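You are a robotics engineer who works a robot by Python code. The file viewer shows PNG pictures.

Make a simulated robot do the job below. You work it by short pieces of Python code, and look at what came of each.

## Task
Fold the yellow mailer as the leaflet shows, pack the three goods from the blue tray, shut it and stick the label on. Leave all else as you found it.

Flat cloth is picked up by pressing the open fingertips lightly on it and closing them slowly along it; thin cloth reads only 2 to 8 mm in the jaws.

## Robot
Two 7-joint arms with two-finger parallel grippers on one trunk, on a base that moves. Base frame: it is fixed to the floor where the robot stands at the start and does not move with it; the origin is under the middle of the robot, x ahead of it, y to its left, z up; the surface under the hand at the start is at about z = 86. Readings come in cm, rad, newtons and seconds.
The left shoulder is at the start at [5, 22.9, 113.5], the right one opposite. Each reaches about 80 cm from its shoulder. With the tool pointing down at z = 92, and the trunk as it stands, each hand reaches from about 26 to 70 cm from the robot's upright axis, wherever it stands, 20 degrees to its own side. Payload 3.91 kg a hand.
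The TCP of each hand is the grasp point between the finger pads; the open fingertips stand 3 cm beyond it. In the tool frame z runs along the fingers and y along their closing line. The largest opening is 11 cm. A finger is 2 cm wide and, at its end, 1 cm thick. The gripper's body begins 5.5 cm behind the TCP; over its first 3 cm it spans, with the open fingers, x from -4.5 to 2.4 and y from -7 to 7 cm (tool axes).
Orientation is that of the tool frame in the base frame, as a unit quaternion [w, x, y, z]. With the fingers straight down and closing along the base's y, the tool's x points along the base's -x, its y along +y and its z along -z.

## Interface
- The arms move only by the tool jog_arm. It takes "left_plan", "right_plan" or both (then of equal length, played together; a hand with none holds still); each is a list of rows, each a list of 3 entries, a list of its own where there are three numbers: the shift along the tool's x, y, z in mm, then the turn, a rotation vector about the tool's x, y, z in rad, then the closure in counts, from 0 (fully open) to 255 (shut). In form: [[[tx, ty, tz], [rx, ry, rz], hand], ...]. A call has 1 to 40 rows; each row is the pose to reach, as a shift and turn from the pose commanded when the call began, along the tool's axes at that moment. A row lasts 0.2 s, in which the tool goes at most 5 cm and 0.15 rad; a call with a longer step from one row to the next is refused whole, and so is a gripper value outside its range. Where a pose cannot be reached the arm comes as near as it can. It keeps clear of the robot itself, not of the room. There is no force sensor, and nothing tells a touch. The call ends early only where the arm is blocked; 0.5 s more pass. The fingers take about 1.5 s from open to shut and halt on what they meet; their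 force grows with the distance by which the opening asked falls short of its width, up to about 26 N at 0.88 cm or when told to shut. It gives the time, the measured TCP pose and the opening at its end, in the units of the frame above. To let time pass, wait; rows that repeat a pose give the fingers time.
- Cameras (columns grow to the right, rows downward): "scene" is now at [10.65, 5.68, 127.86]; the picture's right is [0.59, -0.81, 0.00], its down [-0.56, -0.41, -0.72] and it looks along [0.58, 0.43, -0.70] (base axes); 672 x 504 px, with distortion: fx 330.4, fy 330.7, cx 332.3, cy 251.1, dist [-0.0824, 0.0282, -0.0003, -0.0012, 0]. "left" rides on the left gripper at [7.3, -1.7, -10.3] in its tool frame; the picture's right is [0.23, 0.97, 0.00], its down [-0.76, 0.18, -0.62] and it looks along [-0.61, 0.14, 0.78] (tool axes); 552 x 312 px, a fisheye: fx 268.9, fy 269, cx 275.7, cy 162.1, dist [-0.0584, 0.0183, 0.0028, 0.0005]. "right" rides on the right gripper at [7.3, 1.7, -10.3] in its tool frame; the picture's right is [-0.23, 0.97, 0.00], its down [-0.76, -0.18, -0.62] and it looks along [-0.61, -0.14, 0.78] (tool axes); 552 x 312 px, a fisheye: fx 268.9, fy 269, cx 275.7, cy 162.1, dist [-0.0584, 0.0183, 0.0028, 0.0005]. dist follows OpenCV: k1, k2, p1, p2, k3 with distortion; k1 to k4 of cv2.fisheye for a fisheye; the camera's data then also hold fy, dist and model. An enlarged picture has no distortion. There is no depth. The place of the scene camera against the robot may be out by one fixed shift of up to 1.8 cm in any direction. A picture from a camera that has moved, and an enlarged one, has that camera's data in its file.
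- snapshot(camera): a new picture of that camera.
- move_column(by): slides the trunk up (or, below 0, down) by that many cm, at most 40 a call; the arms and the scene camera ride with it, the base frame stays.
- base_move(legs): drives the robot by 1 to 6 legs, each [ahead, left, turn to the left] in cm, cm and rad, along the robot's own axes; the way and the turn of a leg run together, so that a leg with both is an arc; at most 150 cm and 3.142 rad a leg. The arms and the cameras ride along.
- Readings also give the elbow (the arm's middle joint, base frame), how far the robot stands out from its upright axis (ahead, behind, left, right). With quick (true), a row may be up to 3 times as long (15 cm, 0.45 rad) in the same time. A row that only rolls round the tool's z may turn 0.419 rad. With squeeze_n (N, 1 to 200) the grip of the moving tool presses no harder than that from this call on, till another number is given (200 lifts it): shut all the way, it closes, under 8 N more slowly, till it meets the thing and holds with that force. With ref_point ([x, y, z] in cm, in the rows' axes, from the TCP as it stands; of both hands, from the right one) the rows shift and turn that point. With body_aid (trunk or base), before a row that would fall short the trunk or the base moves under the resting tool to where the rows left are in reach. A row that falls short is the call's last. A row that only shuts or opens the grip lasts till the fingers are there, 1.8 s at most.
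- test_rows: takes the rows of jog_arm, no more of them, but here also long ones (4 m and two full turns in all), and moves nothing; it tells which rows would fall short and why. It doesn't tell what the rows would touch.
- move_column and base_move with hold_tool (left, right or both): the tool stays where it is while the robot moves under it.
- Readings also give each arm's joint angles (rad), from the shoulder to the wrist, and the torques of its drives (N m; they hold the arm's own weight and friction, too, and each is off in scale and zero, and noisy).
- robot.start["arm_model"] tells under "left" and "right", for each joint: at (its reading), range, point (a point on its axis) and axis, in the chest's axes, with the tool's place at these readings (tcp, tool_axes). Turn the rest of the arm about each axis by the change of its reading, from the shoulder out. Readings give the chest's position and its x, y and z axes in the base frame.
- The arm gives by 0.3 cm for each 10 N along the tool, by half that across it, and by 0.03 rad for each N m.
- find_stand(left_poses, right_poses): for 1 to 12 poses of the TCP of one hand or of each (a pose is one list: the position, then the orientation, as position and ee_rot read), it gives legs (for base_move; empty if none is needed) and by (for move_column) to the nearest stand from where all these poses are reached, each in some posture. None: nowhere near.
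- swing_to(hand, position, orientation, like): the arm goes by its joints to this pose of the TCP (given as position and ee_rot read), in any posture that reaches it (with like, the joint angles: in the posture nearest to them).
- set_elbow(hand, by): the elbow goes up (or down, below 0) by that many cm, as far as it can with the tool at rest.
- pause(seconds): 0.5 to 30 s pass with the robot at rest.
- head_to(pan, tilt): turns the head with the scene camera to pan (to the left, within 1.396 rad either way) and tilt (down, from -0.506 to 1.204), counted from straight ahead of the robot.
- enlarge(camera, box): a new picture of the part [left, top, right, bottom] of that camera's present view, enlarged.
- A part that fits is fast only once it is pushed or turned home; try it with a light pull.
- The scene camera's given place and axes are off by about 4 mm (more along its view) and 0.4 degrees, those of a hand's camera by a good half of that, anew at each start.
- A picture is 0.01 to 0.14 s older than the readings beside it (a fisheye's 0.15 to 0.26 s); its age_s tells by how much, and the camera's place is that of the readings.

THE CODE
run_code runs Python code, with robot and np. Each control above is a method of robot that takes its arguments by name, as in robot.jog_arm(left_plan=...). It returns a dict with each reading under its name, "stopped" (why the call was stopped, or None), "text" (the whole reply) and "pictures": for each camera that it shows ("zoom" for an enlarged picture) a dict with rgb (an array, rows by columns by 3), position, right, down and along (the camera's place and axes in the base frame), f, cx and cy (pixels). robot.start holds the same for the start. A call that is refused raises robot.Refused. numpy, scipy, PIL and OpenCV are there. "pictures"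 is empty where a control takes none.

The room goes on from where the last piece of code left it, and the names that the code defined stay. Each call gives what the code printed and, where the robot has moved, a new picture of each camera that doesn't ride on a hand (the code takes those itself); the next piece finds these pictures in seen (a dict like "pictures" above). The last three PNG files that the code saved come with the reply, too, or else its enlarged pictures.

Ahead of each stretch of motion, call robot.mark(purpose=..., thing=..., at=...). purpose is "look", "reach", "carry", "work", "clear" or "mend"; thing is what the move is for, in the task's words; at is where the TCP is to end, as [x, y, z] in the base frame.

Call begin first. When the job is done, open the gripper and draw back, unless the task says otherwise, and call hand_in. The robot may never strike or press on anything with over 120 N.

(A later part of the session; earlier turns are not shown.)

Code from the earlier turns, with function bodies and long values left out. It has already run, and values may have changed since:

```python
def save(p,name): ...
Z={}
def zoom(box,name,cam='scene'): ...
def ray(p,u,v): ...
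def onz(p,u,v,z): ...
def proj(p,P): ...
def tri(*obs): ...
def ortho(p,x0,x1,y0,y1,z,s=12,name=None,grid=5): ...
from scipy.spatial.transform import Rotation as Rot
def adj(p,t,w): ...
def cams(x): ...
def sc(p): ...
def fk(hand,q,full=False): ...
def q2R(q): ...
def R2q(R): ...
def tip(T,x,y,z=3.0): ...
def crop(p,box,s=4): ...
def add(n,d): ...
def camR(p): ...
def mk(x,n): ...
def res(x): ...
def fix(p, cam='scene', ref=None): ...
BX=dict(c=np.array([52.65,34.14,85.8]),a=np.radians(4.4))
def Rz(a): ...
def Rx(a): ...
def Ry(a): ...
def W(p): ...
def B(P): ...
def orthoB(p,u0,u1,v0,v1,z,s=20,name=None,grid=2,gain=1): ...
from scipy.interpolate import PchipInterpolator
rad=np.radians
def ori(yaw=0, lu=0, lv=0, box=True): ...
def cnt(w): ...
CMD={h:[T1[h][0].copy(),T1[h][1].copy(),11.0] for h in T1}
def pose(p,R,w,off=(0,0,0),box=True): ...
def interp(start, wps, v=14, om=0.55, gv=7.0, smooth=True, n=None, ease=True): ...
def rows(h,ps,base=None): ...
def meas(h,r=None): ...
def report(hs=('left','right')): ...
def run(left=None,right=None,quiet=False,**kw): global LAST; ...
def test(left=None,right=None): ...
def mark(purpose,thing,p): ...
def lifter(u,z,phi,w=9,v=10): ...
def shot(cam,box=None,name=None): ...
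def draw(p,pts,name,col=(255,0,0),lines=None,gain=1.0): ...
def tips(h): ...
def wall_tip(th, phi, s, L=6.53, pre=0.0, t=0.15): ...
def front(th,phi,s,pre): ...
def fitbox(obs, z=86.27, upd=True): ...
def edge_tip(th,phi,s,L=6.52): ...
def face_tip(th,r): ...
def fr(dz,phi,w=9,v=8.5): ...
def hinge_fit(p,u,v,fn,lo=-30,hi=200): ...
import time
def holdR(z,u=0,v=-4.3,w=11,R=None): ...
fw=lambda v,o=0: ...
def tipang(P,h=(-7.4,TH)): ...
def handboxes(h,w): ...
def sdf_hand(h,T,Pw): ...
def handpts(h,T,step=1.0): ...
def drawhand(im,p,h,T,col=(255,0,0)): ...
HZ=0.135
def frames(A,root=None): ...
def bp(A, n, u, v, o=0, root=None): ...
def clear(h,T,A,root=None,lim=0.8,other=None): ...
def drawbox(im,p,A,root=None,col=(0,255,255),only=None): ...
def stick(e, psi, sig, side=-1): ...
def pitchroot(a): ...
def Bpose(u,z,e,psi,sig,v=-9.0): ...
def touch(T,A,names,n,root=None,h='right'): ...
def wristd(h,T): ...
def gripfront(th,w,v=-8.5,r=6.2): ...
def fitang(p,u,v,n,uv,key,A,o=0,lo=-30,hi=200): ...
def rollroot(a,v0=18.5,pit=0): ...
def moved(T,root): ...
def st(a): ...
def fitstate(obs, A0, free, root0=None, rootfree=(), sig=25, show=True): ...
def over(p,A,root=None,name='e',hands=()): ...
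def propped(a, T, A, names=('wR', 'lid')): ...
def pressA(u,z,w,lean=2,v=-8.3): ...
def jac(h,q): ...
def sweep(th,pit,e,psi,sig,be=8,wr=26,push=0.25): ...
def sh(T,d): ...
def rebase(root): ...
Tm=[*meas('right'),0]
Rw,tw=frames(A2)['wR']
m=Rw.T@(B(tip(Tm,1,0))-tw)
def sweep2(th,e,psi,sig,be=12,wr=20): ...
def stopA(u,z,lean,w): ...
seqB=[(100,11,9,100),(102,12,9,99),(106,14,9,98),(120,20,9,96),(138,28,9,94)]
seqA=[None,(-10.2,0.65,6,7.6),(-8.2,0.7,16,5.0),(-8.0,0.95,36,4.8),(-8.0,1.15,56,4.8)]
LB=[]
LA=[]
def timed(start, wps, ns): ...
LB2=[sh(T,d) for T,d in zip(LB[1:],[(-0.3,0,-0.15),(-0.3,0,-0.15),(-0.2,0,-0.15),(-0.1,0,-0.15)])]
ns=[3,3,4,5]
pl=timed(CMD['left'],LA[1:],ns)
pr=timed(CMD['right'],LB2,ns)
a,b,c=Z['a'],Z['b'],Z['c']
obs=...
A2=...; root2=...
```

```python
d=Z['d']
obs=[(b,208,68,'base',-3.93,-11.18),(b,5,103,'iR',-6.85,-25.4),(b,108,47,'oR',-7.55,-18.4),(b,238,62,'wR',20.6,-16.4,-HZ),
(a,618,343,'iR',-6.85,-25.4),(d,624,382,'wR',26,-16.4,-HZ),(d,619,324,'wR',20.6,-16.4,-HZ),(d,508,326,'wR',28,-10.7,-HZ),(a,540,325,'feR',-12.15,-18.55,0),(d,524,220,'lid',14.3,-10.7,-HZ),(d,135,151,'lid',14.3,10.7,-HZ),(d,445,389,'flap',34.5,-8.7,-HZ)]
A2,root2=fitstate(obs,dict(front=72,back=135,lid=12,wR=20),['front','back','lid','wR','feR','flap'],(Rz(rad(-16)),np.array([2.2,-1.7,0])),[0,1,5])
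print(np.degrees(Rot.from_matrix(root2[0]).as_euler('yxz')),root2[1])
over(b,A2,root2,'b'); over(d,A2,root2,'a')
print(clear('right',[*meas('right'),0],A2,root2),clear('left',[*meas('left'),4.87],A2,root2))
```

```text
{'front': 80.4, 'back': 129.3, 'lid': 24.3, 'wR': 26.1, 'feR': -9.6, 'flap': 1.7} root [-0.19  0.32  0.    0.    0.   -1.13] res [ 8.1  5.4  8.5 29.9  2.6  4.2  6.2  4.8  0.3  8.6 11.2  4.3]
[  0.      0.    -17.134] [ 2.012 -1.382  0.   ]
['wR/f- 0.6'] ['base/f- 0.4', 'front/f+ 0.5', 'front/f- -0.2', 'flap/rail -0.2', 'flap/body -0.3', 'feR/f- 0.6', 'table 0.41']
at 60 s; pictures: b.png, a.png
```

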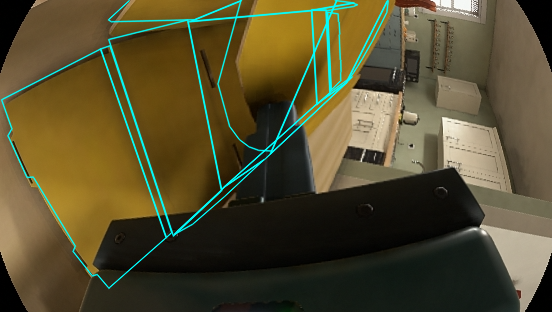

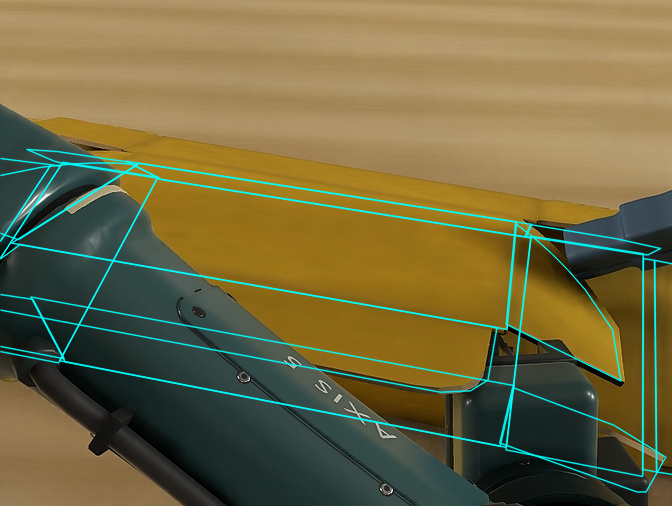

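```python
obs2=[o for o in obs if o[1:3]!=(238,62)]+[(d,160,136,'back',7.5,11.55,-HZ),(d,541,198,'back',7.5,-11.55,-HZ),(b,92,280,'iR',6.9,-25.4),(b,238,62,'wR',20.6,-16.4,-HZ)]
A2,root2=fitstate(obs2,dict(front=72,back=125,lid=12,wR=20),['front','back','lid','wR','feR','flap'],(Rz(rad(-16)),np.array([2.2,-1.7,0])),range(6))
print(np.degrees(Rot.from_matrix(root2[0]).as_euler('yxz')),root2[1])
over(b,A2,root2,'b'); over(d,A2,root2,'a')
print([bp(A2,'base',u,v,-HZ,root2).round(2) for u in(-7.4,7.45) for v in(-11.85,11.85)])
print(clear('right',[*meas('right'),0],A2,root2),clear('left',[*meas('left'),4.87],A2,root2))
```

```text
{'front': 75.9, 'back': 134.8, 'lid': 10.2, 'wR': 23.0, 'feR': 0.5, 'flap': 1.1} root [ 0.38  0.16  1.26 -0.55 -8.46 -2.79] res [ 2.7  6.8  6.4  8.9  6.2  6.4  3.8  2.1  4.3  6.1  3.9  3.9 13.7 30.4 11.9]
[ -8.245   1.996 -18.655] [ 2.575 -1.542  1.258]
[array([ -8.14, -10.39,  -0.22]), array([-0.56, 12.06,  0.61]), array([  5.76, -15.16,   1.91]), array([13.34,  7.28,  2.74])]
['wR/f+ 0.6', 'wR/f- 0.2'] ['base/f- 0.8', 'front/f- -0.1', 'lid/rail 0.3', 'flap/rail 0.3', 'flap/body 0.1', 'feR/f- 0.4', 'wR/rail 0.6', 'table 0.41']
at 60 s; pictures: b.png, a.png
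```

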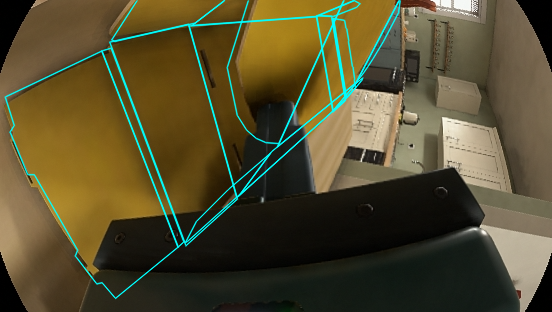

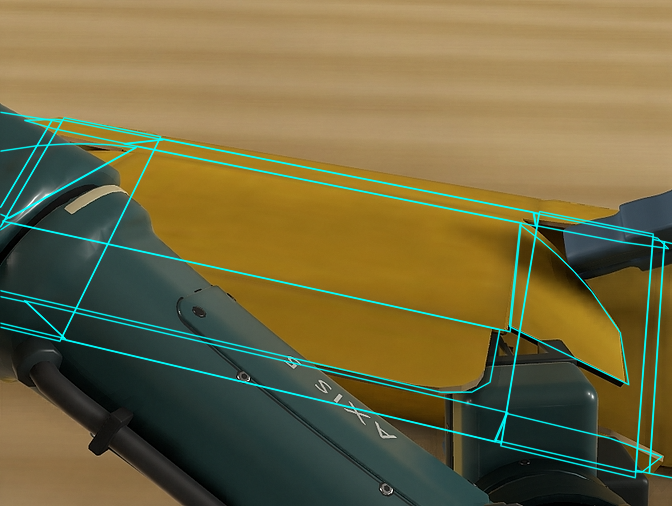

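```python
obs3=[o for o in obs2 if o[1:3] not in((92,280),)]
A2,root2=fitstate(obs3,dict(front=72,back=135,lid=8,wR=20),['front','back','lid','wR','feR','flap'],(Rz(rad(-16)),np.array([2.2,-1.7,0])),range(6))
print(np.degrees(Rot.from_matrix(root2[0]).as_euler('yxz')),root2[1])
over(b,A2,root2,'b'); over(d,A2,root2,'a')
print([bp(A2,'base',u,v,-HZ,root2).round(2) for u in(-7.4,7.45) for v in(-11.85,11.85)])
print(clear('right',[*meas('right'),0],A2,root2),clear('left',[*meas('left'),4.87],A2,root2))
e=shot('right',[150,0,400,220],'e')
```

```text
{'front': 66.9, 'back': 134.9, 'lid': 8.1, 'wR': 25.6, 'feR': 5.6, 'flap': -1.4} root [  0.31   0.03   1.45  -2.97 -11.11  -1.98] res [0.7 3.1 1.7 1.  5.8 5.2 2.6 0.4 5.2 3.1 5.9 2.  4.2 3.6]
[-11.495   0.399 -17.945] [ 2.511 -1.673  1.451]
[array([ -8.04, -10.7 ,  -0.11]), array([-0.73, 11.84,  0.06]), array([  5.8 , -15.21,   2.85]), array([13.1 ,  7.34,  3.02])]
['wR/f+ 0.3', 'wR/f- -0.0'] ['front/f- -0.3', 'lid/rail 0.4', 'flap/rail 0.4', 'flap/body 0.3', 'feR/f- 0.4', 'wR/rail 0.2', 'table 0.41']
at 60 s; pictures: b.png, a.png, e.png
```

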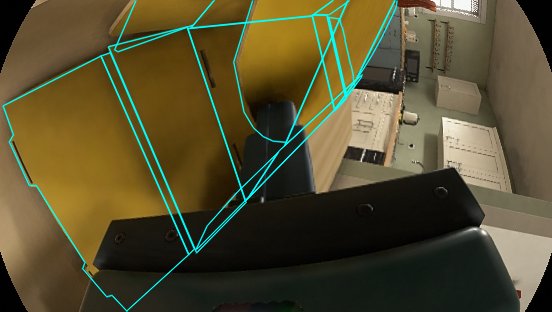

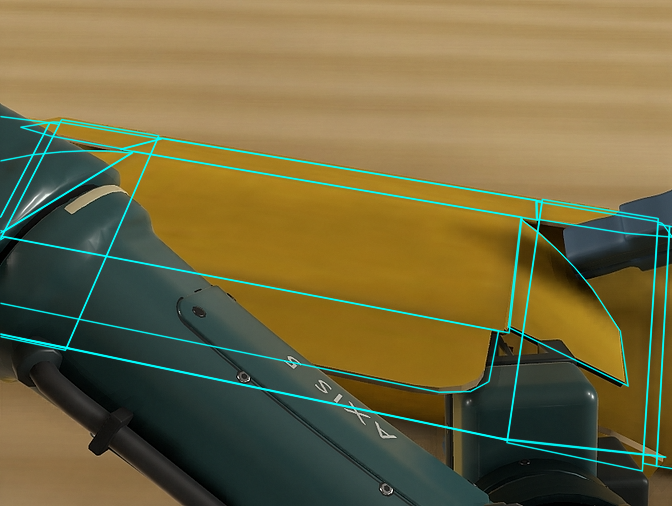

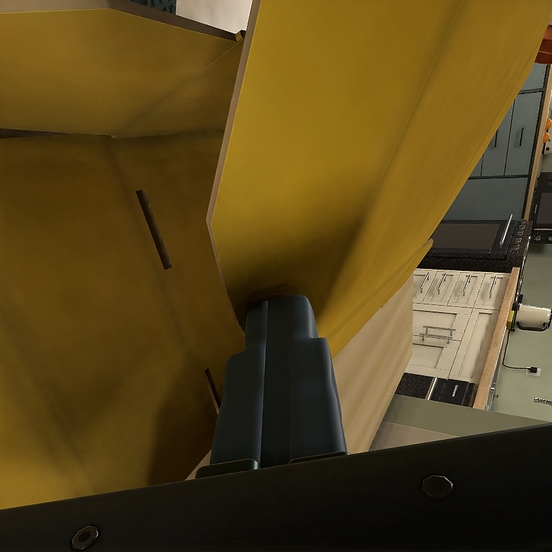

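```python
Tm=[*meas('right'),0]; Rw,tw=frames(A2,root2)['wR']; m=Rw.T@(B(tip(Tm,1,0))-tw); print('contact',m)
oldBX=dict(BX)
fc=W(bp(A2,'base',-7.4,0,0,root2)*[1,1,0]); BX['a']+=rad(-17.9); BX['c']=fc+Rz(BX['a'])@np.array([7.4,0,0]); print(BX['c'],np.degrees(BX['a']))
def inold(f,*a):
    new=dict(BX); BX.update(oldBX); T=f(*a); BX.update(new); return T
zt=Rz(BX['a']).T@Tm[1][:,2]; print('e,psi',np.degrees([np.arcsin(-zt[2]),np.arctan2(zt[0],zt[1])]), B(tip(Tm,0,0)))
def earpose(which,g,e,psi,th,r=5.5,h=1.6,sig=90,back=0.0):
    # closed fingers touching the outer face of an ear folded by g; wall at th
    s=1 if which[-1]=='L' else -1; wall='front' if which[0]=='f' else 'back'; su=-1 if wall=='front' else 1
    A={wall:th,which:g}; R,t=frames(A)[which]; n=R[:,2]
    c=R@np.array([su*(7.45+h),s*(11.5+r),0])+t
    hand='left' if s==1 else 'right'
    T=pose(c,stick(e,psi,sig,side=s),0,off=(0,0,3)); T=touch(T,A,[which],n,h=hand)
    return sh(T,-back*n)
def hold(h,z,u=-1,v=None,w=10,lean=-10):
    v=(4.7 if h=='left' else -4.7) if v is None else v
    return pose([u,v,z],ori(0,lean,0),w,off=(1,0,3))
A0=dict(front=73,back=70,lid=4,wR=12,feR=-4,feL=-5)
hl=hold('left',-0.2); print(clear('left',hl,A0,lim=2))
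for g,e,psi in [(0,45,-28),(20,47,-22),(45,50,-12),(70,52,-3),(95,54,3),(125,56,6),(155,58,8)]:
    T=earpose('beR',g,e,psi,72); print(g,B(tip(T,0,0)).round(1),round(wristd('right',T),1),clear('right',T,{**A0,'back':72,'beR':g},other=hl))
for g,e,psi in [(-4,45,28),(20,47,22),(45,50,12),(70,52,3),(95,54,-3),(125,56,-6),(155,58,-8)]:
    T=earpose('feR',g,e,psi,75); print(g,B(tip(T,0,0)).round(1),round(wristd('right',T),1),clear('right',T,{**A0,'front':75,'beR':82,'feR':g},other=hl))
```

```text
contact [ 18.316 -13.525  -0.286]
[53.722 33.449 86.   ] -13.451197388455315
e,psi [28.031 -8.481] [ -1.591 -13.306   7.76 ]
['base/f+ -0.4', 'base/f- -0.4', 'oL/f+ 1.0', 'table -0.20']
0 [  9.3 -17.    1.2] 56.0 ['beR/f+ 0.0', 'beR/f- 0.5', 'table 0.50', 'disp 0.5']
20 [  7.4 -17.2   1.8] 52.2 ['beR/f+ 0.0', 'beR/f- 0.6', 'disp 1.0']
45 [  5.2 -16.4   2.5] 47.2 ['beR/f+ 0.0']
70 [  3.4 -14.4   3.1] 43.2 ['beR/f+ 0.0', 'beR/f- 0.7']
95 [  2.7 -12.    3.4] 41.5 ['beR/f+ 0.0', 'beR/f- 0.8']
125 [ 3.1 -9.2  3.2] 42.1 ['beR/f+ 0.0', 'beR/f- 0.5']
155 [ 4.7 -7.   2.7] 44.3 ['beR/f+ 0.0', 'beR/f- 0.2']
-4 [ -9.6 -16.9   1.3] 24.2 ['feR/f+ -0.0', 'feR/f- 0.4', 'table 0.55']
20 [ -7.2 -17.1   1.9] 27.3 ['feR/f+ 0.0', 'feR/f- 0.5']
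45 [ -5.  -16.3   2.5] 31.6 ['feR/f+ 0.0', 'feR/f- 0.7']
70 [ -3.2 -14.3   3. ] 35.5 ['feR/f+ 0.0', 'feR/f- 0.6']
95 [ -2.5 -11.9   3.2] 38.0 ['feR/f+ -0.0', 'feR/f- 0.8']
125 [-2.9 -9.3  3.1] 39.0 ['feR/f+ 0.0', 'feR/f- 0.5']
155 [-4.5 -7.   2.6] 38.8 ['feR/f+ -0.0', 'feR/f- 0.3']
at 60 s; pictures: none, as the robot has not moved
```

```python
def ret(th,e,psi,be=7,wr=20,back=0):
    A=dict(back=th,lid=be,wR=wr); R,t=frames(A)['wR']; n=frames(A)['lid'][0][:,2]
    T=pose(R@np.array([18.3,-13.3,0])+t,stick(e,psi,90),0,off=(1,0,3)); return sh(touch(T,A,['wR'],n),-back*n),A
rb=[ret(128,27,-9),ret(108,27,-12),ret(88,30,-17,5,16),ret(70,38,-24,4,12,back=1.2)]
Bend=pose([12.3,-17.3,3.2],stick(55,-32,90),0,off=(0,0,3))
LB=[t for t,_ in rb]+[Bend]
LA=[inold(stopA,-8.2,1.1,47,4.7),inold(stopA,-8.9,2.2,30,5.0),inold(stopA,-10.8,7.5,22,5.5),pose([-7,-3,9.5],ori(-50,-16,0),8,off=(0,0,3)),pose([-2.5,4,8.5],ori(-8,-11,0),10,off=(0,0,3))]
As=[{**A0,**A} for _,A in rb]+[A0]
for T,Ta,A in zip(LB,LA,As): print(B(tip(T,0,0)).round(1),round(wristd('right',T),1),clear('right',T,A,other=Ta),clear('left',Ta,A,lim=1.5))
ns=[3,3,4,5,7]
pl=timed(CMD['left'],LA,ns); pr=timed(CMD['right'],LB,ns); test(pl,pr)
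for i in range(14,22): print(clear('right',pr[i],A0,lim=1.2),clear('left',pl[i],A0,lim=1.2))
```

```text
[  1. -13.   8.] 43.4 ['wR/f+ 0.3', 'wR/f- 0.0'] ['base/f- 0.9', 'front/f+ 1.2', 'front/f- 0.1', 'feR/f- 0.7', 'oR/f- 1.3', 'table 0.37']
[  3.9 -13.    9.9] 46.8 ['wR/f+ 0.0', 'wR/f- -0.0'] ['front/f- 0.5', 'feR/f- 0.7']
[  8.  -12.9  11. ] 52.1 ['wR/f+ 0.0', 'wR/f- 0.2'] ['front/f- 1.4']
[ 13.  -12.9  10.1] 58.5 [] []
[ 12.3 -17.3   3.2] 57.8 [] []
22 right hand would fall short: row 16, 17, 18, 19, 20, 21, 22 (row 16: joint 7 at its end (1 is at the shoulder); short by 0.6 cm and 0.052 rad; another posture of the arm reaches the last pose; with body_aid the robot looks for a place from which the rows are in reach)
['wR/f+ 1.1'] []
[] []
['wR/rail 1.0'] []
['wR/rail 1.0'] []
[] []
[] []
[] []
[] []
at 60 s; pictures: scene
```

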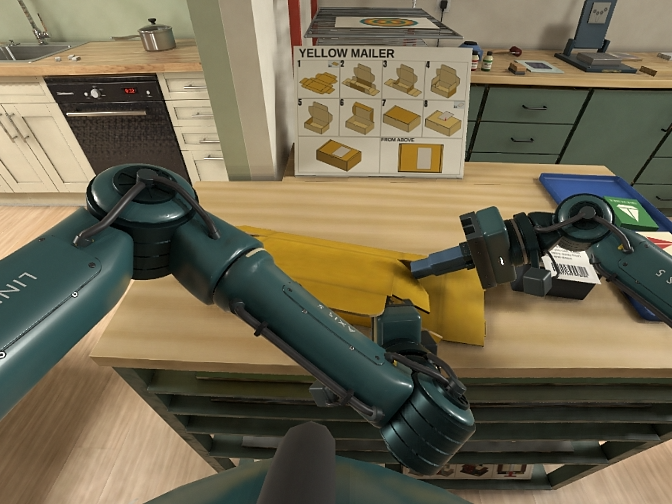

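```python
def ret(th,e,psi,sig,be=7,wr=20,back=0):
    A=dict(back=th,lid=be,wR=wr); R,t=frames(A)['wR']; n=frames(A)['lid'][0][:,2]
    T=pose(R@np.array([18.3,-13.3,0])+t,stick(e,psi,sig),0,off=(1,0,3)); return sh(touch(T,A,['wR'],n),-back*n),A
rb=[ret(128,27,-9,86),ret(108,27,-12,82),ret(88,30,-17,74,5,16),ret(70,38,-24,62,4,12,back=1.4)]
Bend=pose([12.5,-17.5,3.2],ori(-16,21,-32),0,off=(0,0,3))
LB=[t for t,_ in rb]+[Bend]
pl=timed(CMD['left'],LA,ns); pr=timed(CMD['right'],LB,ns); test(pl,pr)
for T,A in zip(LB,As): print(B(tip(T,0,0)).round(1),round(wristd('right',T),1),clear('right',T,A))
for i in range(14,22): print(clear('right',pr[i],A0,lim=1.2))
```

```text
22 every row is in reach
[  1.1 -13.1   8. ] 43.5 ['wR/f+ 0.4', 'wR/f- 0.0']
[  3.9 -13.    9.8] 46.9 ['wR/f+ 0.1', 'wR/f- 0.0']
[  7.8 -13.1  10.7] 51.9 ['wR/f+ -0.0', 'wR/f- 0.0']
[ 12.8 -13.2   9.8] 58.4 []
[ 12.5 -17.5   3.2] 57.9 []
[]
[]
[]
[]
[]
[]
[]
[]
at 60 s; pictures: scene
```

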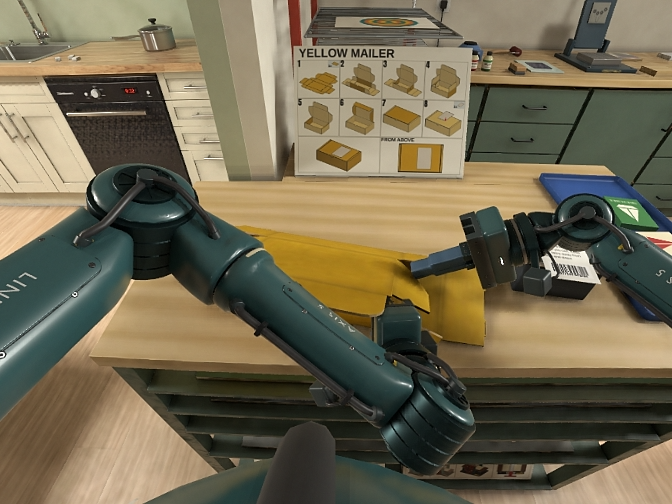

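```python
ns=[3,3,4,5]
pl=timed(CMD['left'],LA[:4],ns); pr=timed(CMD['right'],LB[:4],ns)
mark('work','back wall and lid of the yellow mailer',pr[-1])
run(pl,pr)
time.sleep(0.6)
b=shot('right',None,'b')
c=shot('left',None,'c')
a=shot('scene',[150,110,510,380],'a')
```

```text
["left joints allow a turn about the tool's z of: [3.491, -2.618]", "right joints allow a turn about the tool's z of: [5.76, -0.349]"]
left box [-7.79 -3.15 12.32] err(box) [ 0.03 -0.15 -0.06] rot err [-0.002 -0.001  0.001] w 8.05 q [1.489, 0.295, -1.384, 1.901, 1.274, -1.684, 0.445] elbow [38.77, 63.05, 111.48] tq [13.69, -0.2, 5.5, 0.19, -0.28, -0.12, 0.01]
right box [ 13.89 -15.18  11.48] err(box) [ 0.1   0.15 -0.13] rot err [-0.002  0.003  0.005] w 0.01 q [1.279, 0.456, -0.916, 0.73, -1.223, 1.679, -2.569] elbow [36.9, -2.05, 106.54] tq [20.07, 1.22, 2.95, 3.78, 1.05, -0.37, 0.11]
t 63.4 chest [3.89, 32.77, 113.46]
at 63 s; pictures: scene, b.png, c.png, a.png
```

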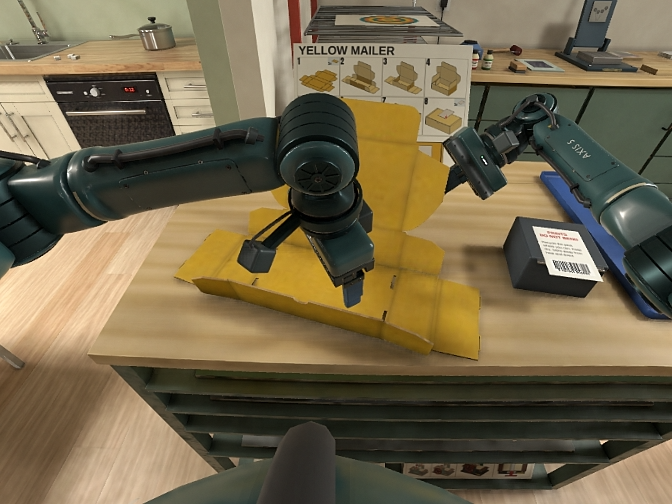

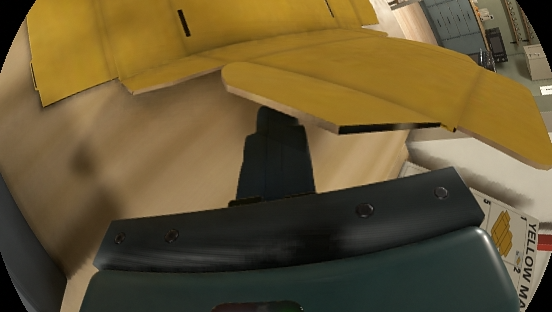

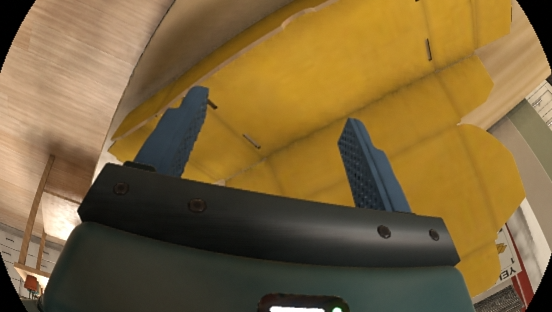

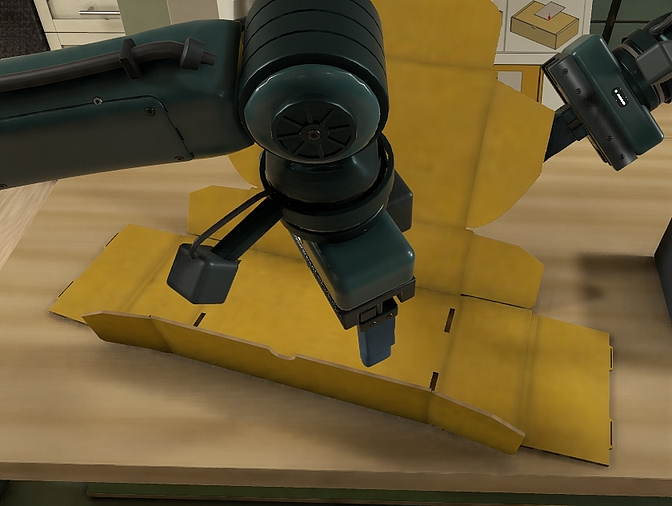

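```python
a,b,c=Z['a'],Z['b'],Z['c']
obs=[(a,450,320,'base',3.85,-11.18),(a,609,464,'iR',-6.85,-25.4),(a,609,333,'iR',6.9,-25.4),(a,49,310,'iL',-6.85,25.4),(a,127,224,'iL',6.9,25.4),(a,543,264,'beR',12.25,-18.55),(a,190,192,'beL',12.25,18.55),(a,555,113,'wR',26,-16.4),(a,497,67,'lid',28.5,-10.75),(a,474,229,'lid',14.3,-10.7),
(a,524,432,'feR',-12.15,-18.55),(a,83,314,'feL',-12.15,18.55),(a,153,316,'front',-13.92,11.55),(a,434,389,'front',-13.92,-11.55),
(b,184,23,'base',3.85,-11.18),(b,43,106,'iR',6.9,-25.4),(b,338,126,'wR',26,-16.4),(c,429,49,'base',3.85,11.18),(c,251,141,'base',3.85,-11.18),(c,459,124,'lid',14.3,10.7)]
A2,root2=fitstate(obs,A0,['front','back','lid','wR','feR','feL','beR','beL','oL','oR'],None,[0,1,5])
rebase(root2); over(a,A2,None,'a'); over(c,A2,None,'c')
```

```text
{'front': 77.3, 'back': 59.2, 'lid': 4.8, 'wR': 10.4, 'feR': -5.4, 'feL': -5.8, 'beR': -4.6, 'beL': -0.7, 'oL': 0.5, 'oR': 0.0} root [-1.1   0.47  0.    0.    0.   -4.34] res [0.6 1.8 1.  1.8 1.2 2.2 0.7 4.  3.9 9.  2.9 1.9 3.2 1.2 2.2 2.8 0.5 0.7 1.7 2.6]
BX [52.76 34.16 86.  ] -17.79
at 63 s; pictures: a.png, c.png
```

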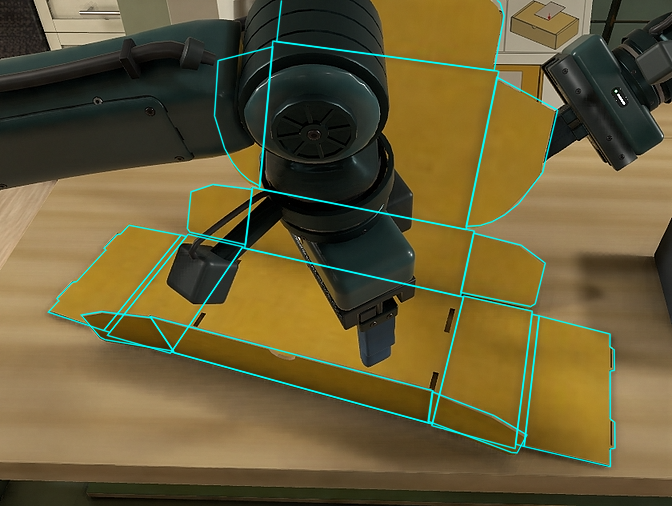

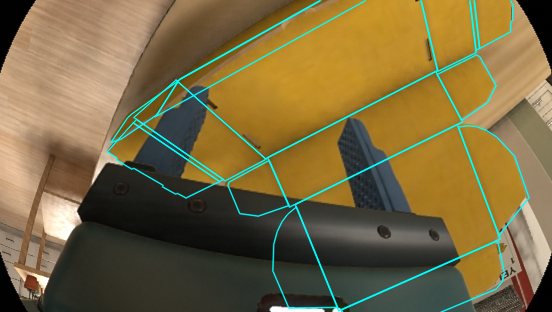

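```python
A0=dict(front=77,back=59,lid=5,wR=10,feR=-5,feL=-5,beR=-3,beL=-1)
print(B(tip(meas('right'),0,0)),clear('right',[*meas('right'),0],A0,lim=2))
def earpose(which,g,lu,lv,th,r=5.6,h=1.6,yaw=0,back=0.0):
    s=1 if which[-1]=='L' else -1; wall='front' if which[0]=='f' else 'back'; su=-1 if wall=='front' else 1
    A={wall:th,which:g}; R,t=frames(A)[which]; n=R[:,2]
    c=R@np.array([su*(7.45+h),s*(11.5+r),0])+t
    T=pose(c,ori(s*yaw,lu,s*lv),0,off=(0,0,3)); T=touch(T,A,[which],n,h='left' if s==1 else 'right')
    return sh(T,-back*n)
def stickp(u,v,z,lu,lv,yaw=0,w=0): return pose([u,v,z],ori(yaw,lu,lv),w,off=(0,0,3))
hl=hold('left',-0.25)
BK=[(-3,24,36,66),(20,20,36,70),(45,13,35,70),(70,6,34,68),(95,0,33,67),(125,-4,32,66),(156,-6,30,66)]
FR=[(-5,-18,34,78),(20,-15,34,82),(45,-9,34,82),(70,-3,33,80),(95,2,32,78),(125,5,31,77),(156,6,30,77)]
eb=[earpose('beR',g,lu,lv,th,yaw=10 if lu>10 else 4) for g,lu,lv,th in BK]
ef=[earpose('feR',g,lu,lv,th) for g,lu,lv,th in FR]
for T,(g,lu,lv,th) in zip(eb,BK): print(g,B(tip(T,0,0)).round(1),round(wristd('right',T),1),clear('right',T,{**A0,'back':th,'beR':g},other=hl))
for T,(g,lu,lv,th) in zip(ef,FR): print(g,B(tip(T,0,0)).round(1),round(wristd('right',T),1),clear('right',T,{**A0,'front':th,'beR':83,'feR':g},other=hl))
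app=[stickp(14.6,-17.2,6.5,30,-40,-16),stickp(11.8,-17.3,1.9,25,-36,-12)]
pr=interp(CMD['right'],app,v=10)
pl=interp(CMD['left'],[pose([-3,3,8],ori(-14,-11,0),10,off=(0,0,3)),hold('left',2.0),hold('left',-0.25)+[4]],v=12,om=0.6)
for p in pr: print(clear('right',p,A0,lim=1.2),end=' ')
print()
for p in pl: print(clear('left',p,A0,lim=1.0),end=' ')
pr=pr+[pr[-1]]*max(0,len(pl)-len(pr)-1)
pr+=interp(pr[-1],eb,v=6.5,om=0.5)
test(pl,pr)
```

```text
[ 14.993 -12.399   9.632] ['lid/f+ 1.3', 'lid/f- 2.0', 'wR/f+ 1.0', 'wR/f- 1.2', 'wR/rail 1.6']
-3 [  9.6 -17.    0.9] 52.6 ['beR/f+ 0.2', 'beR/f- 0.0', 'table -0.03', 'disp 0.7']
20 [  7.3 -17.2   1.9] 48.9 ['beR/f+ 0.0', 'beR/f- 0.1', 'oR/f- 0.7', 'disp 1.6']
45 [  5.1 -16.4   2.7] 44.8 ['beR/f+ 0.0', 'beR/f- 0.4']
70 [  3.6 -14.6   3.4] 41.4 ['beR/f+ 0.0', 'beR/f- 0.7']
95 [  2.9 -12.    3.8] 39.6 ['beR/f+ -0.0']
125 [ 3.3 -9.2  3.7] 39.9 ['beR/f+ 0.0', 'beR/f- 0.6']
156 [ 5.2 -6.8  2.9] 42.3 ['beR/f+ 0.0', 'beR/f- 0.1']
-5 [ -9.4 -17.    1.4] 22.4 ['feR/f+ 0.1', 'feR/f- 0.0']
20 [ -6.9 -17.2   1.9] 25.1 ['feR/f+ 0.0', 'feR/f- 0.2']
45 [ -4.6 -16.4   2.2] 29.0 ['feR/f+ 0.0', 'feR/f- 0.5']
70 [ -2.9 -14.4   2.6] 32.8 ['feR/f+ 0.0', 'feR/f- 0.6']
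95 [ -2.2 -12.    2.9] 35.7 ['feR/f+ -0.0']
125 [-2.6 -9.3  2.9] 37.4 ['feR/f+ 0.0', 'feR/f- 0.6']
156 [-4.5 -6.8  2.5] 37.4 ['feR/f+ 0.0', 'feR/f- 0.2']
[] [] [] [] [] [] [] ['disp 1.8'] ['beR/f- 1.1', 'disp 1.1'] ['beR/f- 1.1', 'table 0.94', 'disp 0.9'] 
[] [] [] [] [] [] [] [] [] ['base/f+ 0.3', 'base/f- 0.3', 'table 0.53'] ['base/f+ -0.3', 'base/f- -0.3', 'table -0.10'] ['base/f+ -0.4', 'base/f- -0.4', 'table -0.25'] 27 every row is in reach
at 63 s; pictures: scene
```

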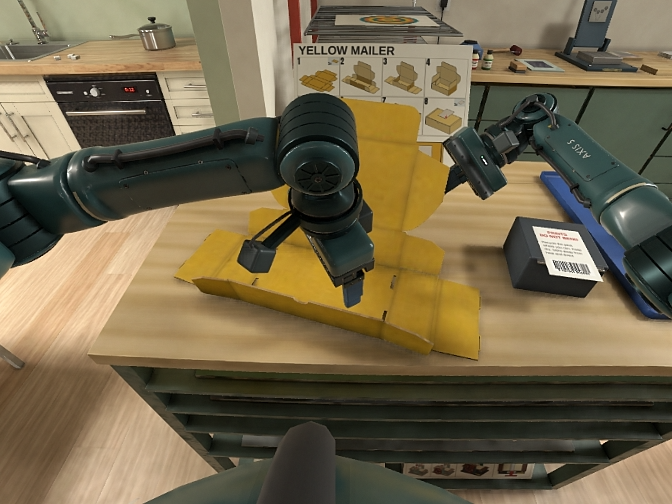

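```python
BK=[(-3,24,26,66,2.1),(20,20,28,70,1.9),(45,13,31,70,1.7),(70,6,33,68,1.6),(95,0,33,67,1.6),(125,-4,32,66,1.6),(156,-6,30,66,1.6)]
eb=[earpose('beR',g,lu,lv,th,h=h,yaw=10 if lu>10 else 4) for g,lu,lv,th,h in BK]
app=[stickp(14.6,-17.4,6.5,30,-34,-16),stickp(11.9,-17.3,2.0,25,-26,-12)]
pr=interp(CMD['right'],app,v=10)
for p in pr+eb[:3]: print(clear('right',p,A0,lim=0.6),end=' ')
pr=pr+[pr[-1]]*max(0,len(pl)-len(pr)-1)
pr+=interp(pr[-1],eb,v=6.5,om=0.5)
test(pl,pr)
mark('work','right back ear of the yellow mailer',pr[-1])
run(pl,pr)
time.sleep(0.5)
b=shot('right',None,'b')
c=shot('left',None,'c')
a=shot('scene',[150,110,510,380],'a')
```

```text
[] [] [] [] [] [] [] [] [] [] ['beR/f+ -0.3', 'beR/f- -0.5', 'wR/rail 0.5', 'wR/body 0.4', 'table 0.58'] ['beR/f+ 0.2', 'beR/f- 0.3'] [] 27 every row is in reach
["left joints allow a turn about the tool's z of: [3.84, -2.443]", "right joints allow a turn about the tool's z of: [5.411, -1.222]"]
left box [-0.46  4.74  3.35] err(box) [0.07 0.04 0.47] rot err [-0.    -0.004 -0.002] w 10.03 q [1.292, 0.41, -1.374, 1.614, 1.187, -1.545, 0.846] elbow [37.07, 66.2, 105.91] tq [10.57, 0.15, 2.94, 0.9, 0.04, 0.21, 0.05]
right box [ 5.11 -8.35  5.39] err(box) [ 0.21 -0.06 -0.09] rot err [ 0.004 -0.003 -0.001] w 0.01 q [1.096, 0.653, -1.122, 1.745, -1.864, 1.236, -1.813] elbow [32.45, -7.38, 102.81] tq [14.72, 0.69, 4.9, 3.12, -0.01, -0.85, 0.18]
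t 69.9 chest [3.76, 32.85, 113.46]
at 70 s; pictures: scene, b.png, c.png, a.png
```

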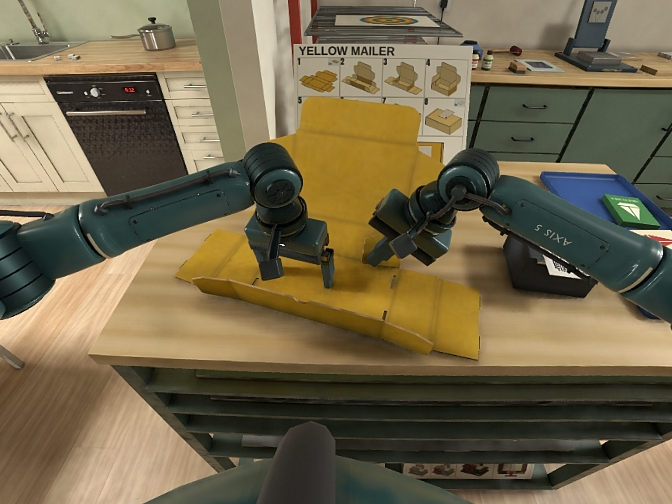

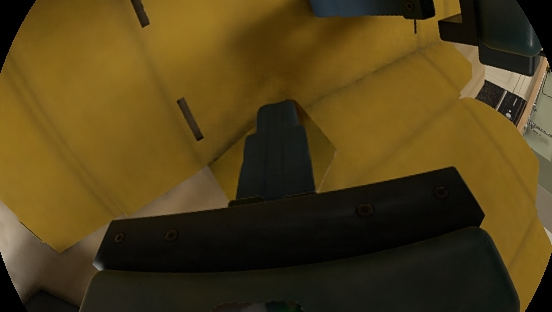

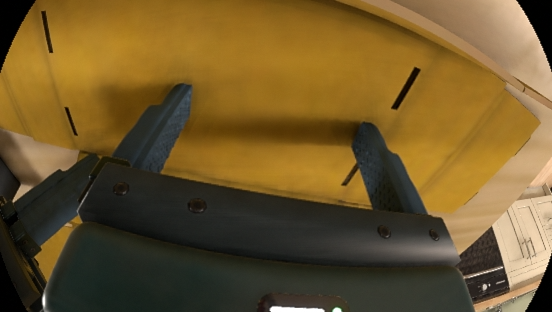

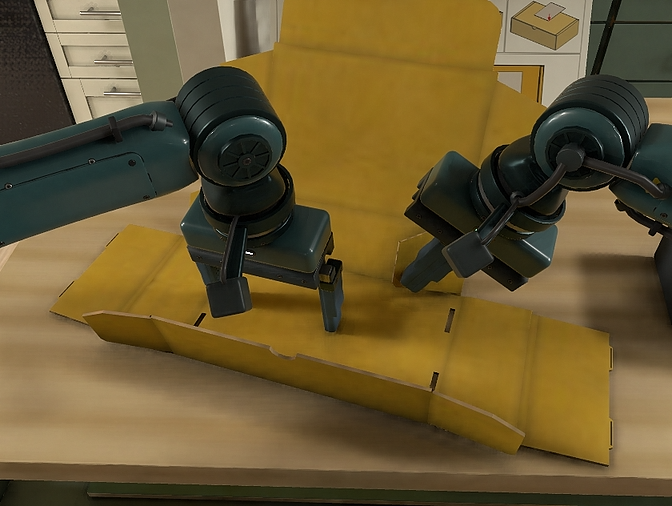

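```python
a,b,c=Z['a'],Z['b'],Z['c']
obs=[(a,399,240,'beR',12.25,-18.55,0),(b,335,150,'beR',12.25,-18.55,0),(b,318,192,'beR',13.5,-16.05,0),(a,393,285,'beR',8.2,-18.55,0),(a,497,67,'lid',28.5,-10.75),(a,274,43,'lid',28.5,10.75),(b,461,98,'lid',14.3,10.7)]
A2,root2=fitstate(obs,{**A0,'beR':150},['back','lid','beR'])
over(b,A2,None,'b')
```

```text
{'back': 61.8, 'lid': -0.1, 'beR': 152.5} root [0. 0. 0. 0. 0. 0.] res [2.3 4.3 2.4 1.9 4.4 1.9 0.5]
at 70 s; pictures: b.png
```

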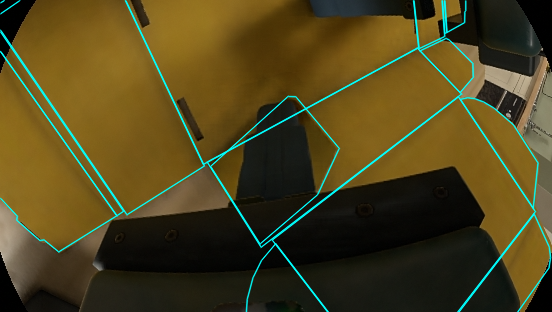

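```python
A0.update(back=61,lid=1,beR=82)
FR=[(-5,-17,28,78,1.9),(20,-14,30,82,1.8),(45,-9,32,82,1.7),(70,-3,33,80,1.6),(95,2,32,78,1.6),(125,5,31,76,1.6),(157,6,30,75,1.6)]
ef=[earpose('feR',g,lu,lv,th,h=h) for g,lu,lv,th,h in FR]
way=[eb[5],eb[4],sh(eb[3],[-0.5,-0.6,0]),stickp(-3,-20,3,-3,-30,-2),stickp(-9,-21.2,2.3,-13,-28),stickp(-11.3,-19,1.9,-17,-28),stickp(-11,-17.2,1.7,-17,-28)+[7]]
p1=interp(CMD['right'],way,v=13,om=0.55)
for p in p1[5:]: print(clear('right',p,A0,lim=0.7),end=' ')
pr=p1+interp(p1[-1],ef,v=6.5,om=0.5)
test(None,pr)
```

```text
[] [] [] [] [] [] [] [] 29 right hand would fall short: row 10, 11, 12, 13, 14 (row 10: joint 4 at its end (1 is at the shoulder); short by 0.5 cm and 0.017 rad; another posture of the arm reaches the last pose; with body_aid the robot looks for a place from which the rows are in reach)
at 70 s; pictures: scene
```

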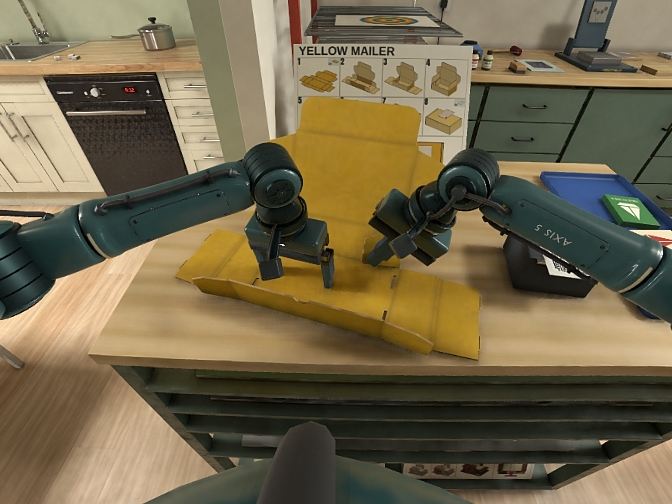

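```python
FR=[(-5,-16,12,78,1.7),(20,-13,17,82,1.7),(45,-8,22,82,1.7),(70,-3,26,80,1.6),(95,2,28,78,1.6),(125,5,28,76,1.6),(157,6,28,75,1.6)]
ef=[earpose('feR',g,lu,lv,th,h=h) for g,lu,lv,th,h in FR]
way=[eb[5],eb[4],sh(eb[3],[-0.5,-0.6,0]),stickp(-3,-20,3,-2,-22,-2),stickp(-8.8,-21.2,2.3,-9,-13),stickp(-11.1,-19,1.9,-14,-12),stickp(-10.7,-17.2,1.7,-16,-12)+[7]]
p1=interp(CMD['right'],way,v=13,om=0.55)
for p in p1[5:]: print(clear('right',p,A0,lim=0.7),end=' ')
pr=p1+interp(p1[-1],ef,v=6.5,om=0.5)
def ok(left=None,right=None):
    pl={h:list(p) for h,p in(('left',left),('right',right)) if p}
    N=max(len(p) for p in pl.values())
    for h in pl: pl[h]+=[pl[h][-1]]*(N-len(pl[h]))
    idx=np.unique(np.linspace(0,N-1,min(N,40)).round().astype(int))
    t=robot.test_rows(**{h+'_plan':rows(h,[p[i] for i in idx]) for h,p in pl.items()}); print(N,t['text'])
    assert 'every row is in reach' in t['text']
ok(None,pr)
mark('work','right front ear of the yellow mailer',pr[-1])
run(None,pr)
time.sleep(0.5)
b=shot('right',None,'b')
c=shot('left',None,'c')
a=shot('scene',[250,190,510,385],'a')
```

```text
[] [] [] [] [] [] [] [] 28 every row is in reach
["right joints allow a turn about the tool's z of: [4.887, -1.396]"]
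right box [-4.34 -8.14  5.16] err(box) [ 0.09  0.05 -0.04] rot err [-0.002 -0.007  0.001] w 0.01 q [1.042, 0.654, -1.122, 1.95, -1.785, 1.335, -1.646] elbow [31.83, -7.59, 101.25] tq [13.02, 1.25, 5.27, 3.57, 0.24, -0.74, 0.16]
t 76.0 chest [3.77, 32.84, 113.46]
at 76 s; pictures: scene, b.png, c.png, a.png
```

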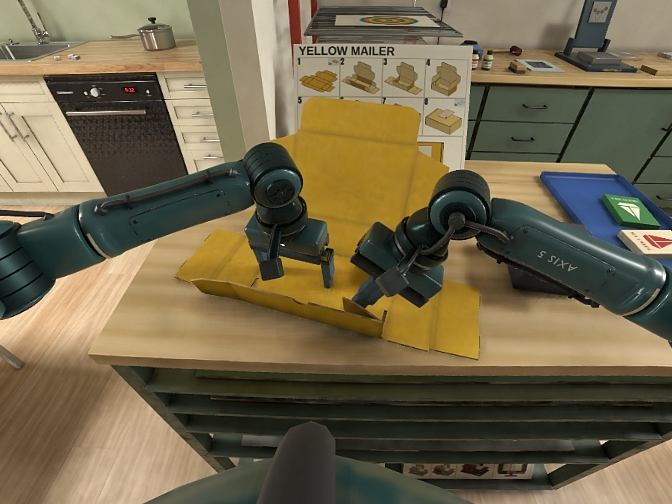

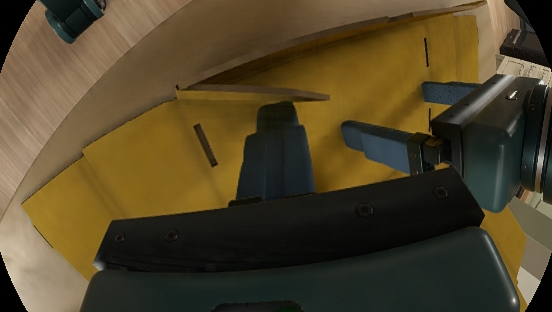

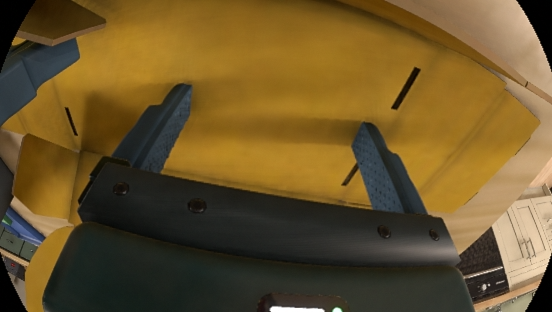

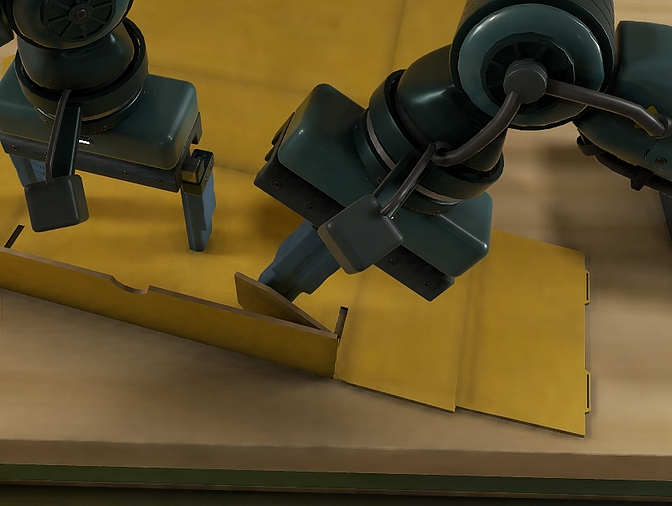

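```python
a,b,c=Z['a'],Z['b'],Z['c']
obs=[(a,237,272,'feR',-12.15,-18.55,0),(b,329,97,'feR',-12.15,-18.55,0),(a,335,337,'front',-13.92,-11.55,0),(b,177,87,'front',-13.92,-11.55,0),(c,106,22,'feR',-8.1,-18.55,0),(c,24,134,'beR',8.0,-18.4,0),(c,12,196,'beR',12.25,-18.55,0)]
A2,root2=fitstate(obs,{**A0,'feR':155},['front','feR','beR','back'])
over(c,A2,None,'c')
```

```text
{'front': 74.7, 'feR': 156.3, 'beR': 81.4, 'back': 59.2} root [0. 0. 0. 0. 0. 0.] res [2.5 0.3 3.2 6.2 2.  1.3 0.9]
at 76 s; pictures: c.png
```

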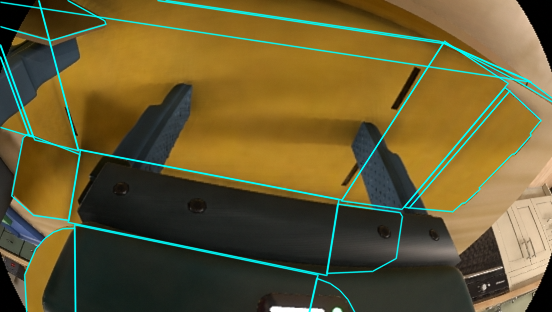

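```python
A0.update(front=75,back=59,beR=81,feR=84)
def holdflap(z): return pose([-1,-19.4,z],ori(0,-4,0),8,off=(1,0,3))
way=[ef[5],ef[4],sh(ef[3],[0.2,-0.5,0]),stickp(-1.5,-18.3,3.2,-3,-12,0,2.5),holdflap(1.8),holdflap(0.9)+[3],holdflap(-0.25)+[3]]
p1=interp(CMD['right'],way,v=11,om=0.55,gv=8)
for p in p1[5:]: print(clear('right',p,A0,lim=0.7),end=' ')
oldBX=dict(BX); newc=np.array([50.0,34.3,86.0]); newa=0.0
def carried(T,s):
    a=(newa-oldBX['a'])*s; c=oldBX['c']+(newc-oldBX['c'])*s
    return [c+Rz(a)@(T[0]-oldBX['c']),Rz(a)@T[1],T[2]]
ss=[0.05,0.17,0.33,0.5,0.67,0.83,0.95,1.0]
pr=p1+[p1[-1]]+[carried(p1[-1],s) for s in ss]
pl=[CMD['left']]*(len(p1)+1)+[carried(CMD['left'],s) for s in ss]
ok(pl,pr)
mark('mend','yellow mailer',pr[-1])
run(pl,pr)
BX['c']=newc.copy(); BX['a']=newa
time.sleep(0.5)
b=shot('right',None,'b')
c=shot('left',None,'c')
a=shot('scene',[150,110,510,380],'a')
over(a,A0,None,'e')
```

```text
[] [] [] [] [] [] [] ['oR/f+ 0.3', 'iR/f- 0.3', 'table 0.59'] ['oR/f+ -0.2', 'iR/f- -0.2', 'table 0.03'] ['oR/f+ -0.5', 'iR/f- -0.5', 'table -0.25'] 24 every row is in reach
["left joints allow a turn about the tool's z of: [4.363, -1.92]", "right joints allow a turn about the tool's z of: [5.236, -0.873]"]
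left box [-4.56  3.58  3.4 ] err(box) [ 0.07 -0.02  0.52] rot err [ 0.004 -0.013 -0.002] w 10.01 q [1.25, 0.435, -1.363, 1.791, 1.119, -1.646, 1.285] elbow [36.26, 67.11, 104.75] tq [8.58, -0.09, 2.47, 2.47, 0.9, -0.19, 0.13]
right box [  2.88 -19.14   3.25] err(box) [-0.17  0.1   0.44] rot err [-0.001  0.004  0.   ] w 7.96 q [1.192, 0.752, -1.257, 1.838, -1.878, 1.655, -2.112] elbow [31.54, -9.92, 105.32] tq [9.54, 1.52, 2.58, -1.89, -2.01, -1.04, 0.01]
t 81.0 chest [3.65, 32.94, 113.49]
at 81 s; pictures: scene, c.png, a.png, e.png
```

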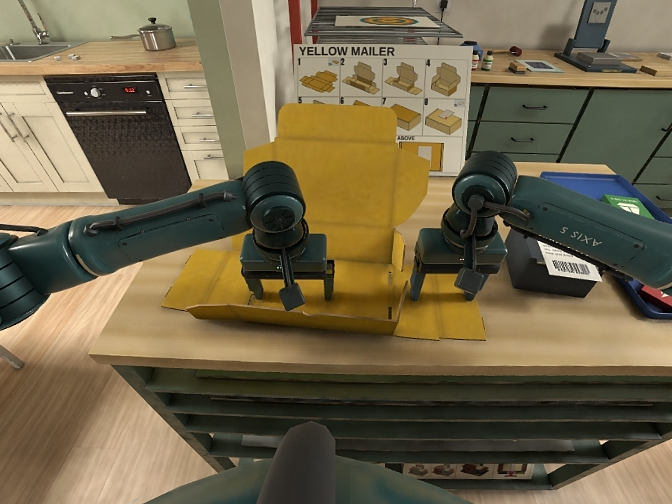

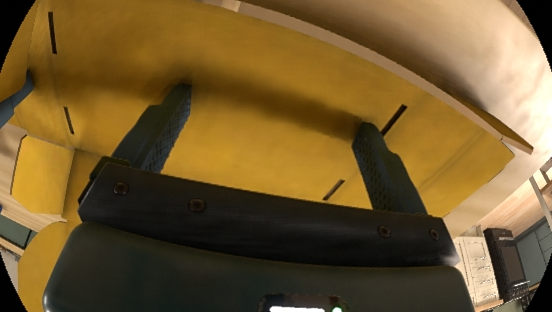

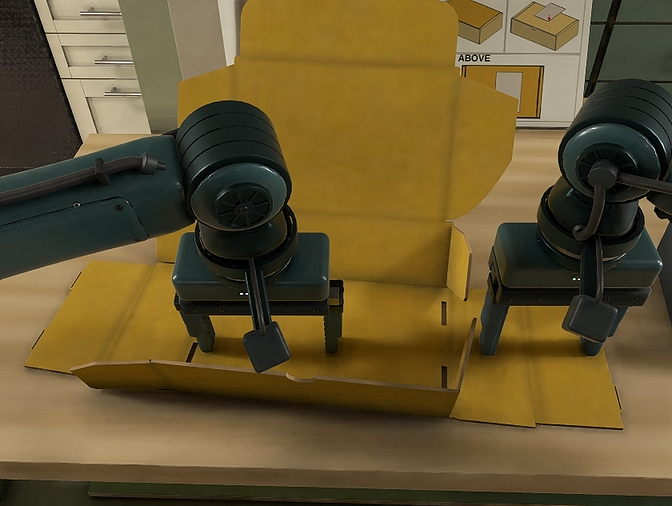

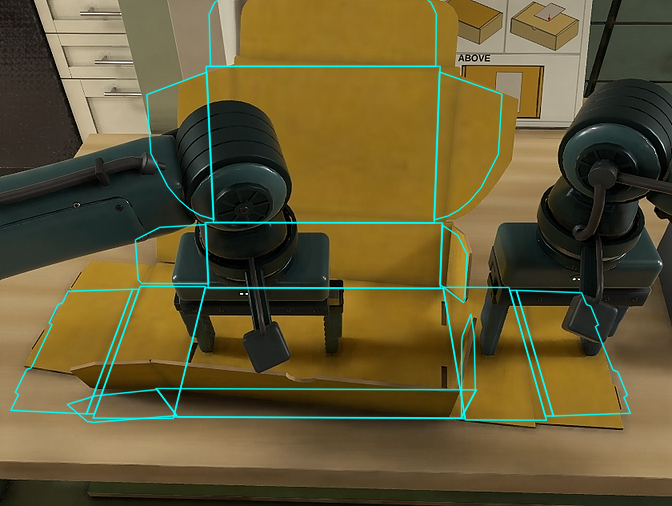

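```python
a,b,c=Z['a'],Z['b'],Z['c']
obs=[(a,444,313,'base',3.85,-11.18),(a,623,428,'iR',-6.85,-25.4),(a,24,366,'iL',-6.85,25.4),(a,86,263,'iL',6.9,25.4),(a,518,98,'wR',26,-16.4),(a,457,67,'lid',28.5,-10.75),(a,236,57,'lid',28.5,10.75),(a,181,83,'wL',26,16.4),(a,452,221,'lid',14.3,-10.7),(a,70,371,'feL',-12.15,18.55),(a,151,360,'front',-13.92,11.55),(a,457,392,'front',-13.92,-11.55,0),(a,475,318,'feR',-12.15,-18.55,0),(a,470,252,'beR',12.25,-18.55,0),(a,464,300,'beR',8.1,-18.5,0),
(c,69,120,'base',3.85,-11.18),(c,53,32,'base',-3.93,-11.18),(c,334,190,'base',3.85,11.18)]
A2,root2=fitstate(obs,A0,['front','back','lid','wR','feR','feL','beR','wL'],(Rz(rad(-7)),np.array([1.,0,0])),[0,1,5])
rebase(root2); A0=dict(A2); over(a,A2,None,'e'); report()
BKL=[(-1,20,20,68,2.1),(20,17,24,72,1.9),(45,11,29,71,1.7),(70,5,32,68,1.6),(95,0,33,66,1.6),(125,-4,32,64,1.6),(158,-6,30,63,1.6)]
for lu,lv,v in((20,20,0),(15,15,0),(12,10,0),(12,20,0)):
    T=earpose('beL',-1,lu,lv,90-lu,h=2.0,yaw=8); print(lu,lv,round(wristd('left',T),1),clear('left',T,{**A0,'back':90-lu}))
```

```text
{'front': 73.3, 'back': 57.4, 'lid': -2.9, 'wR': 6.1, 'feR': 78.4, 'feL': -7.4, 'beR': 81.7, 'wL': -6.4} root [0.25 0.07 0.   0.   0.   0.44] res [1.3 2.1 2.7 3.4 0.6 2.8 0.5 1.  7.1 2.1 1.3 2.6 0.6 1.  0.7 1.6 2.7 1.7]
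BX [51.25 34.37 86.  ] -6.56
left box [-2.24  4.37  3.4 ] err(box) [ 0.06 -0.03  0.52] rot err [ 0.002 -0.014 -0.002] w 10.01 q [1.25, 0.435, -1.363, 1.791, 1.119, -1.646, 1.285] elbow [36.26, 67.11, 104.75] tq [8.58, -0.09, 2.47, 2.47, 0.9, -0.19, 0.13]
right box [  0.63 -19.37   3.25] err(box) [-0.14  0.13  0.44] rot err [-0.     0.004  0.   ] w 7.96 q [1.192, 0.752, -1.257, 1.838, -1.878, 1.655, -2.112] elbow [31.54, -9.92, 105.32] tq [9.54, 1.52, 2.58, -1.89, -2.01, -1.04, 0.01]
t 81.0 chest [3.65, 32.94, 113.49]
20 20 62.2 ['beL/f+ 0.0', 'beL/f- 0.1', 'wL/rail -0.7', 'wL/body -0.8']
15 15 60.2 ['beL/f+ 0.0', 'beL/f- 0.2', 'wL/rail -0.8', 'wL/body -1.2']
12 10 58.9 ['beL/f+ 0.0', 'beL/f- 0.2', 'wL/rail -0.8', 'wL/body -1.4', 'wL/flange -0.4']
12 20 59.1 ['beL/f+ 0.0', 'beL/f- 0.1', 'wL/rail -0.7', 'wL/body -0.8']
at 81 s; pictures: e.png
```

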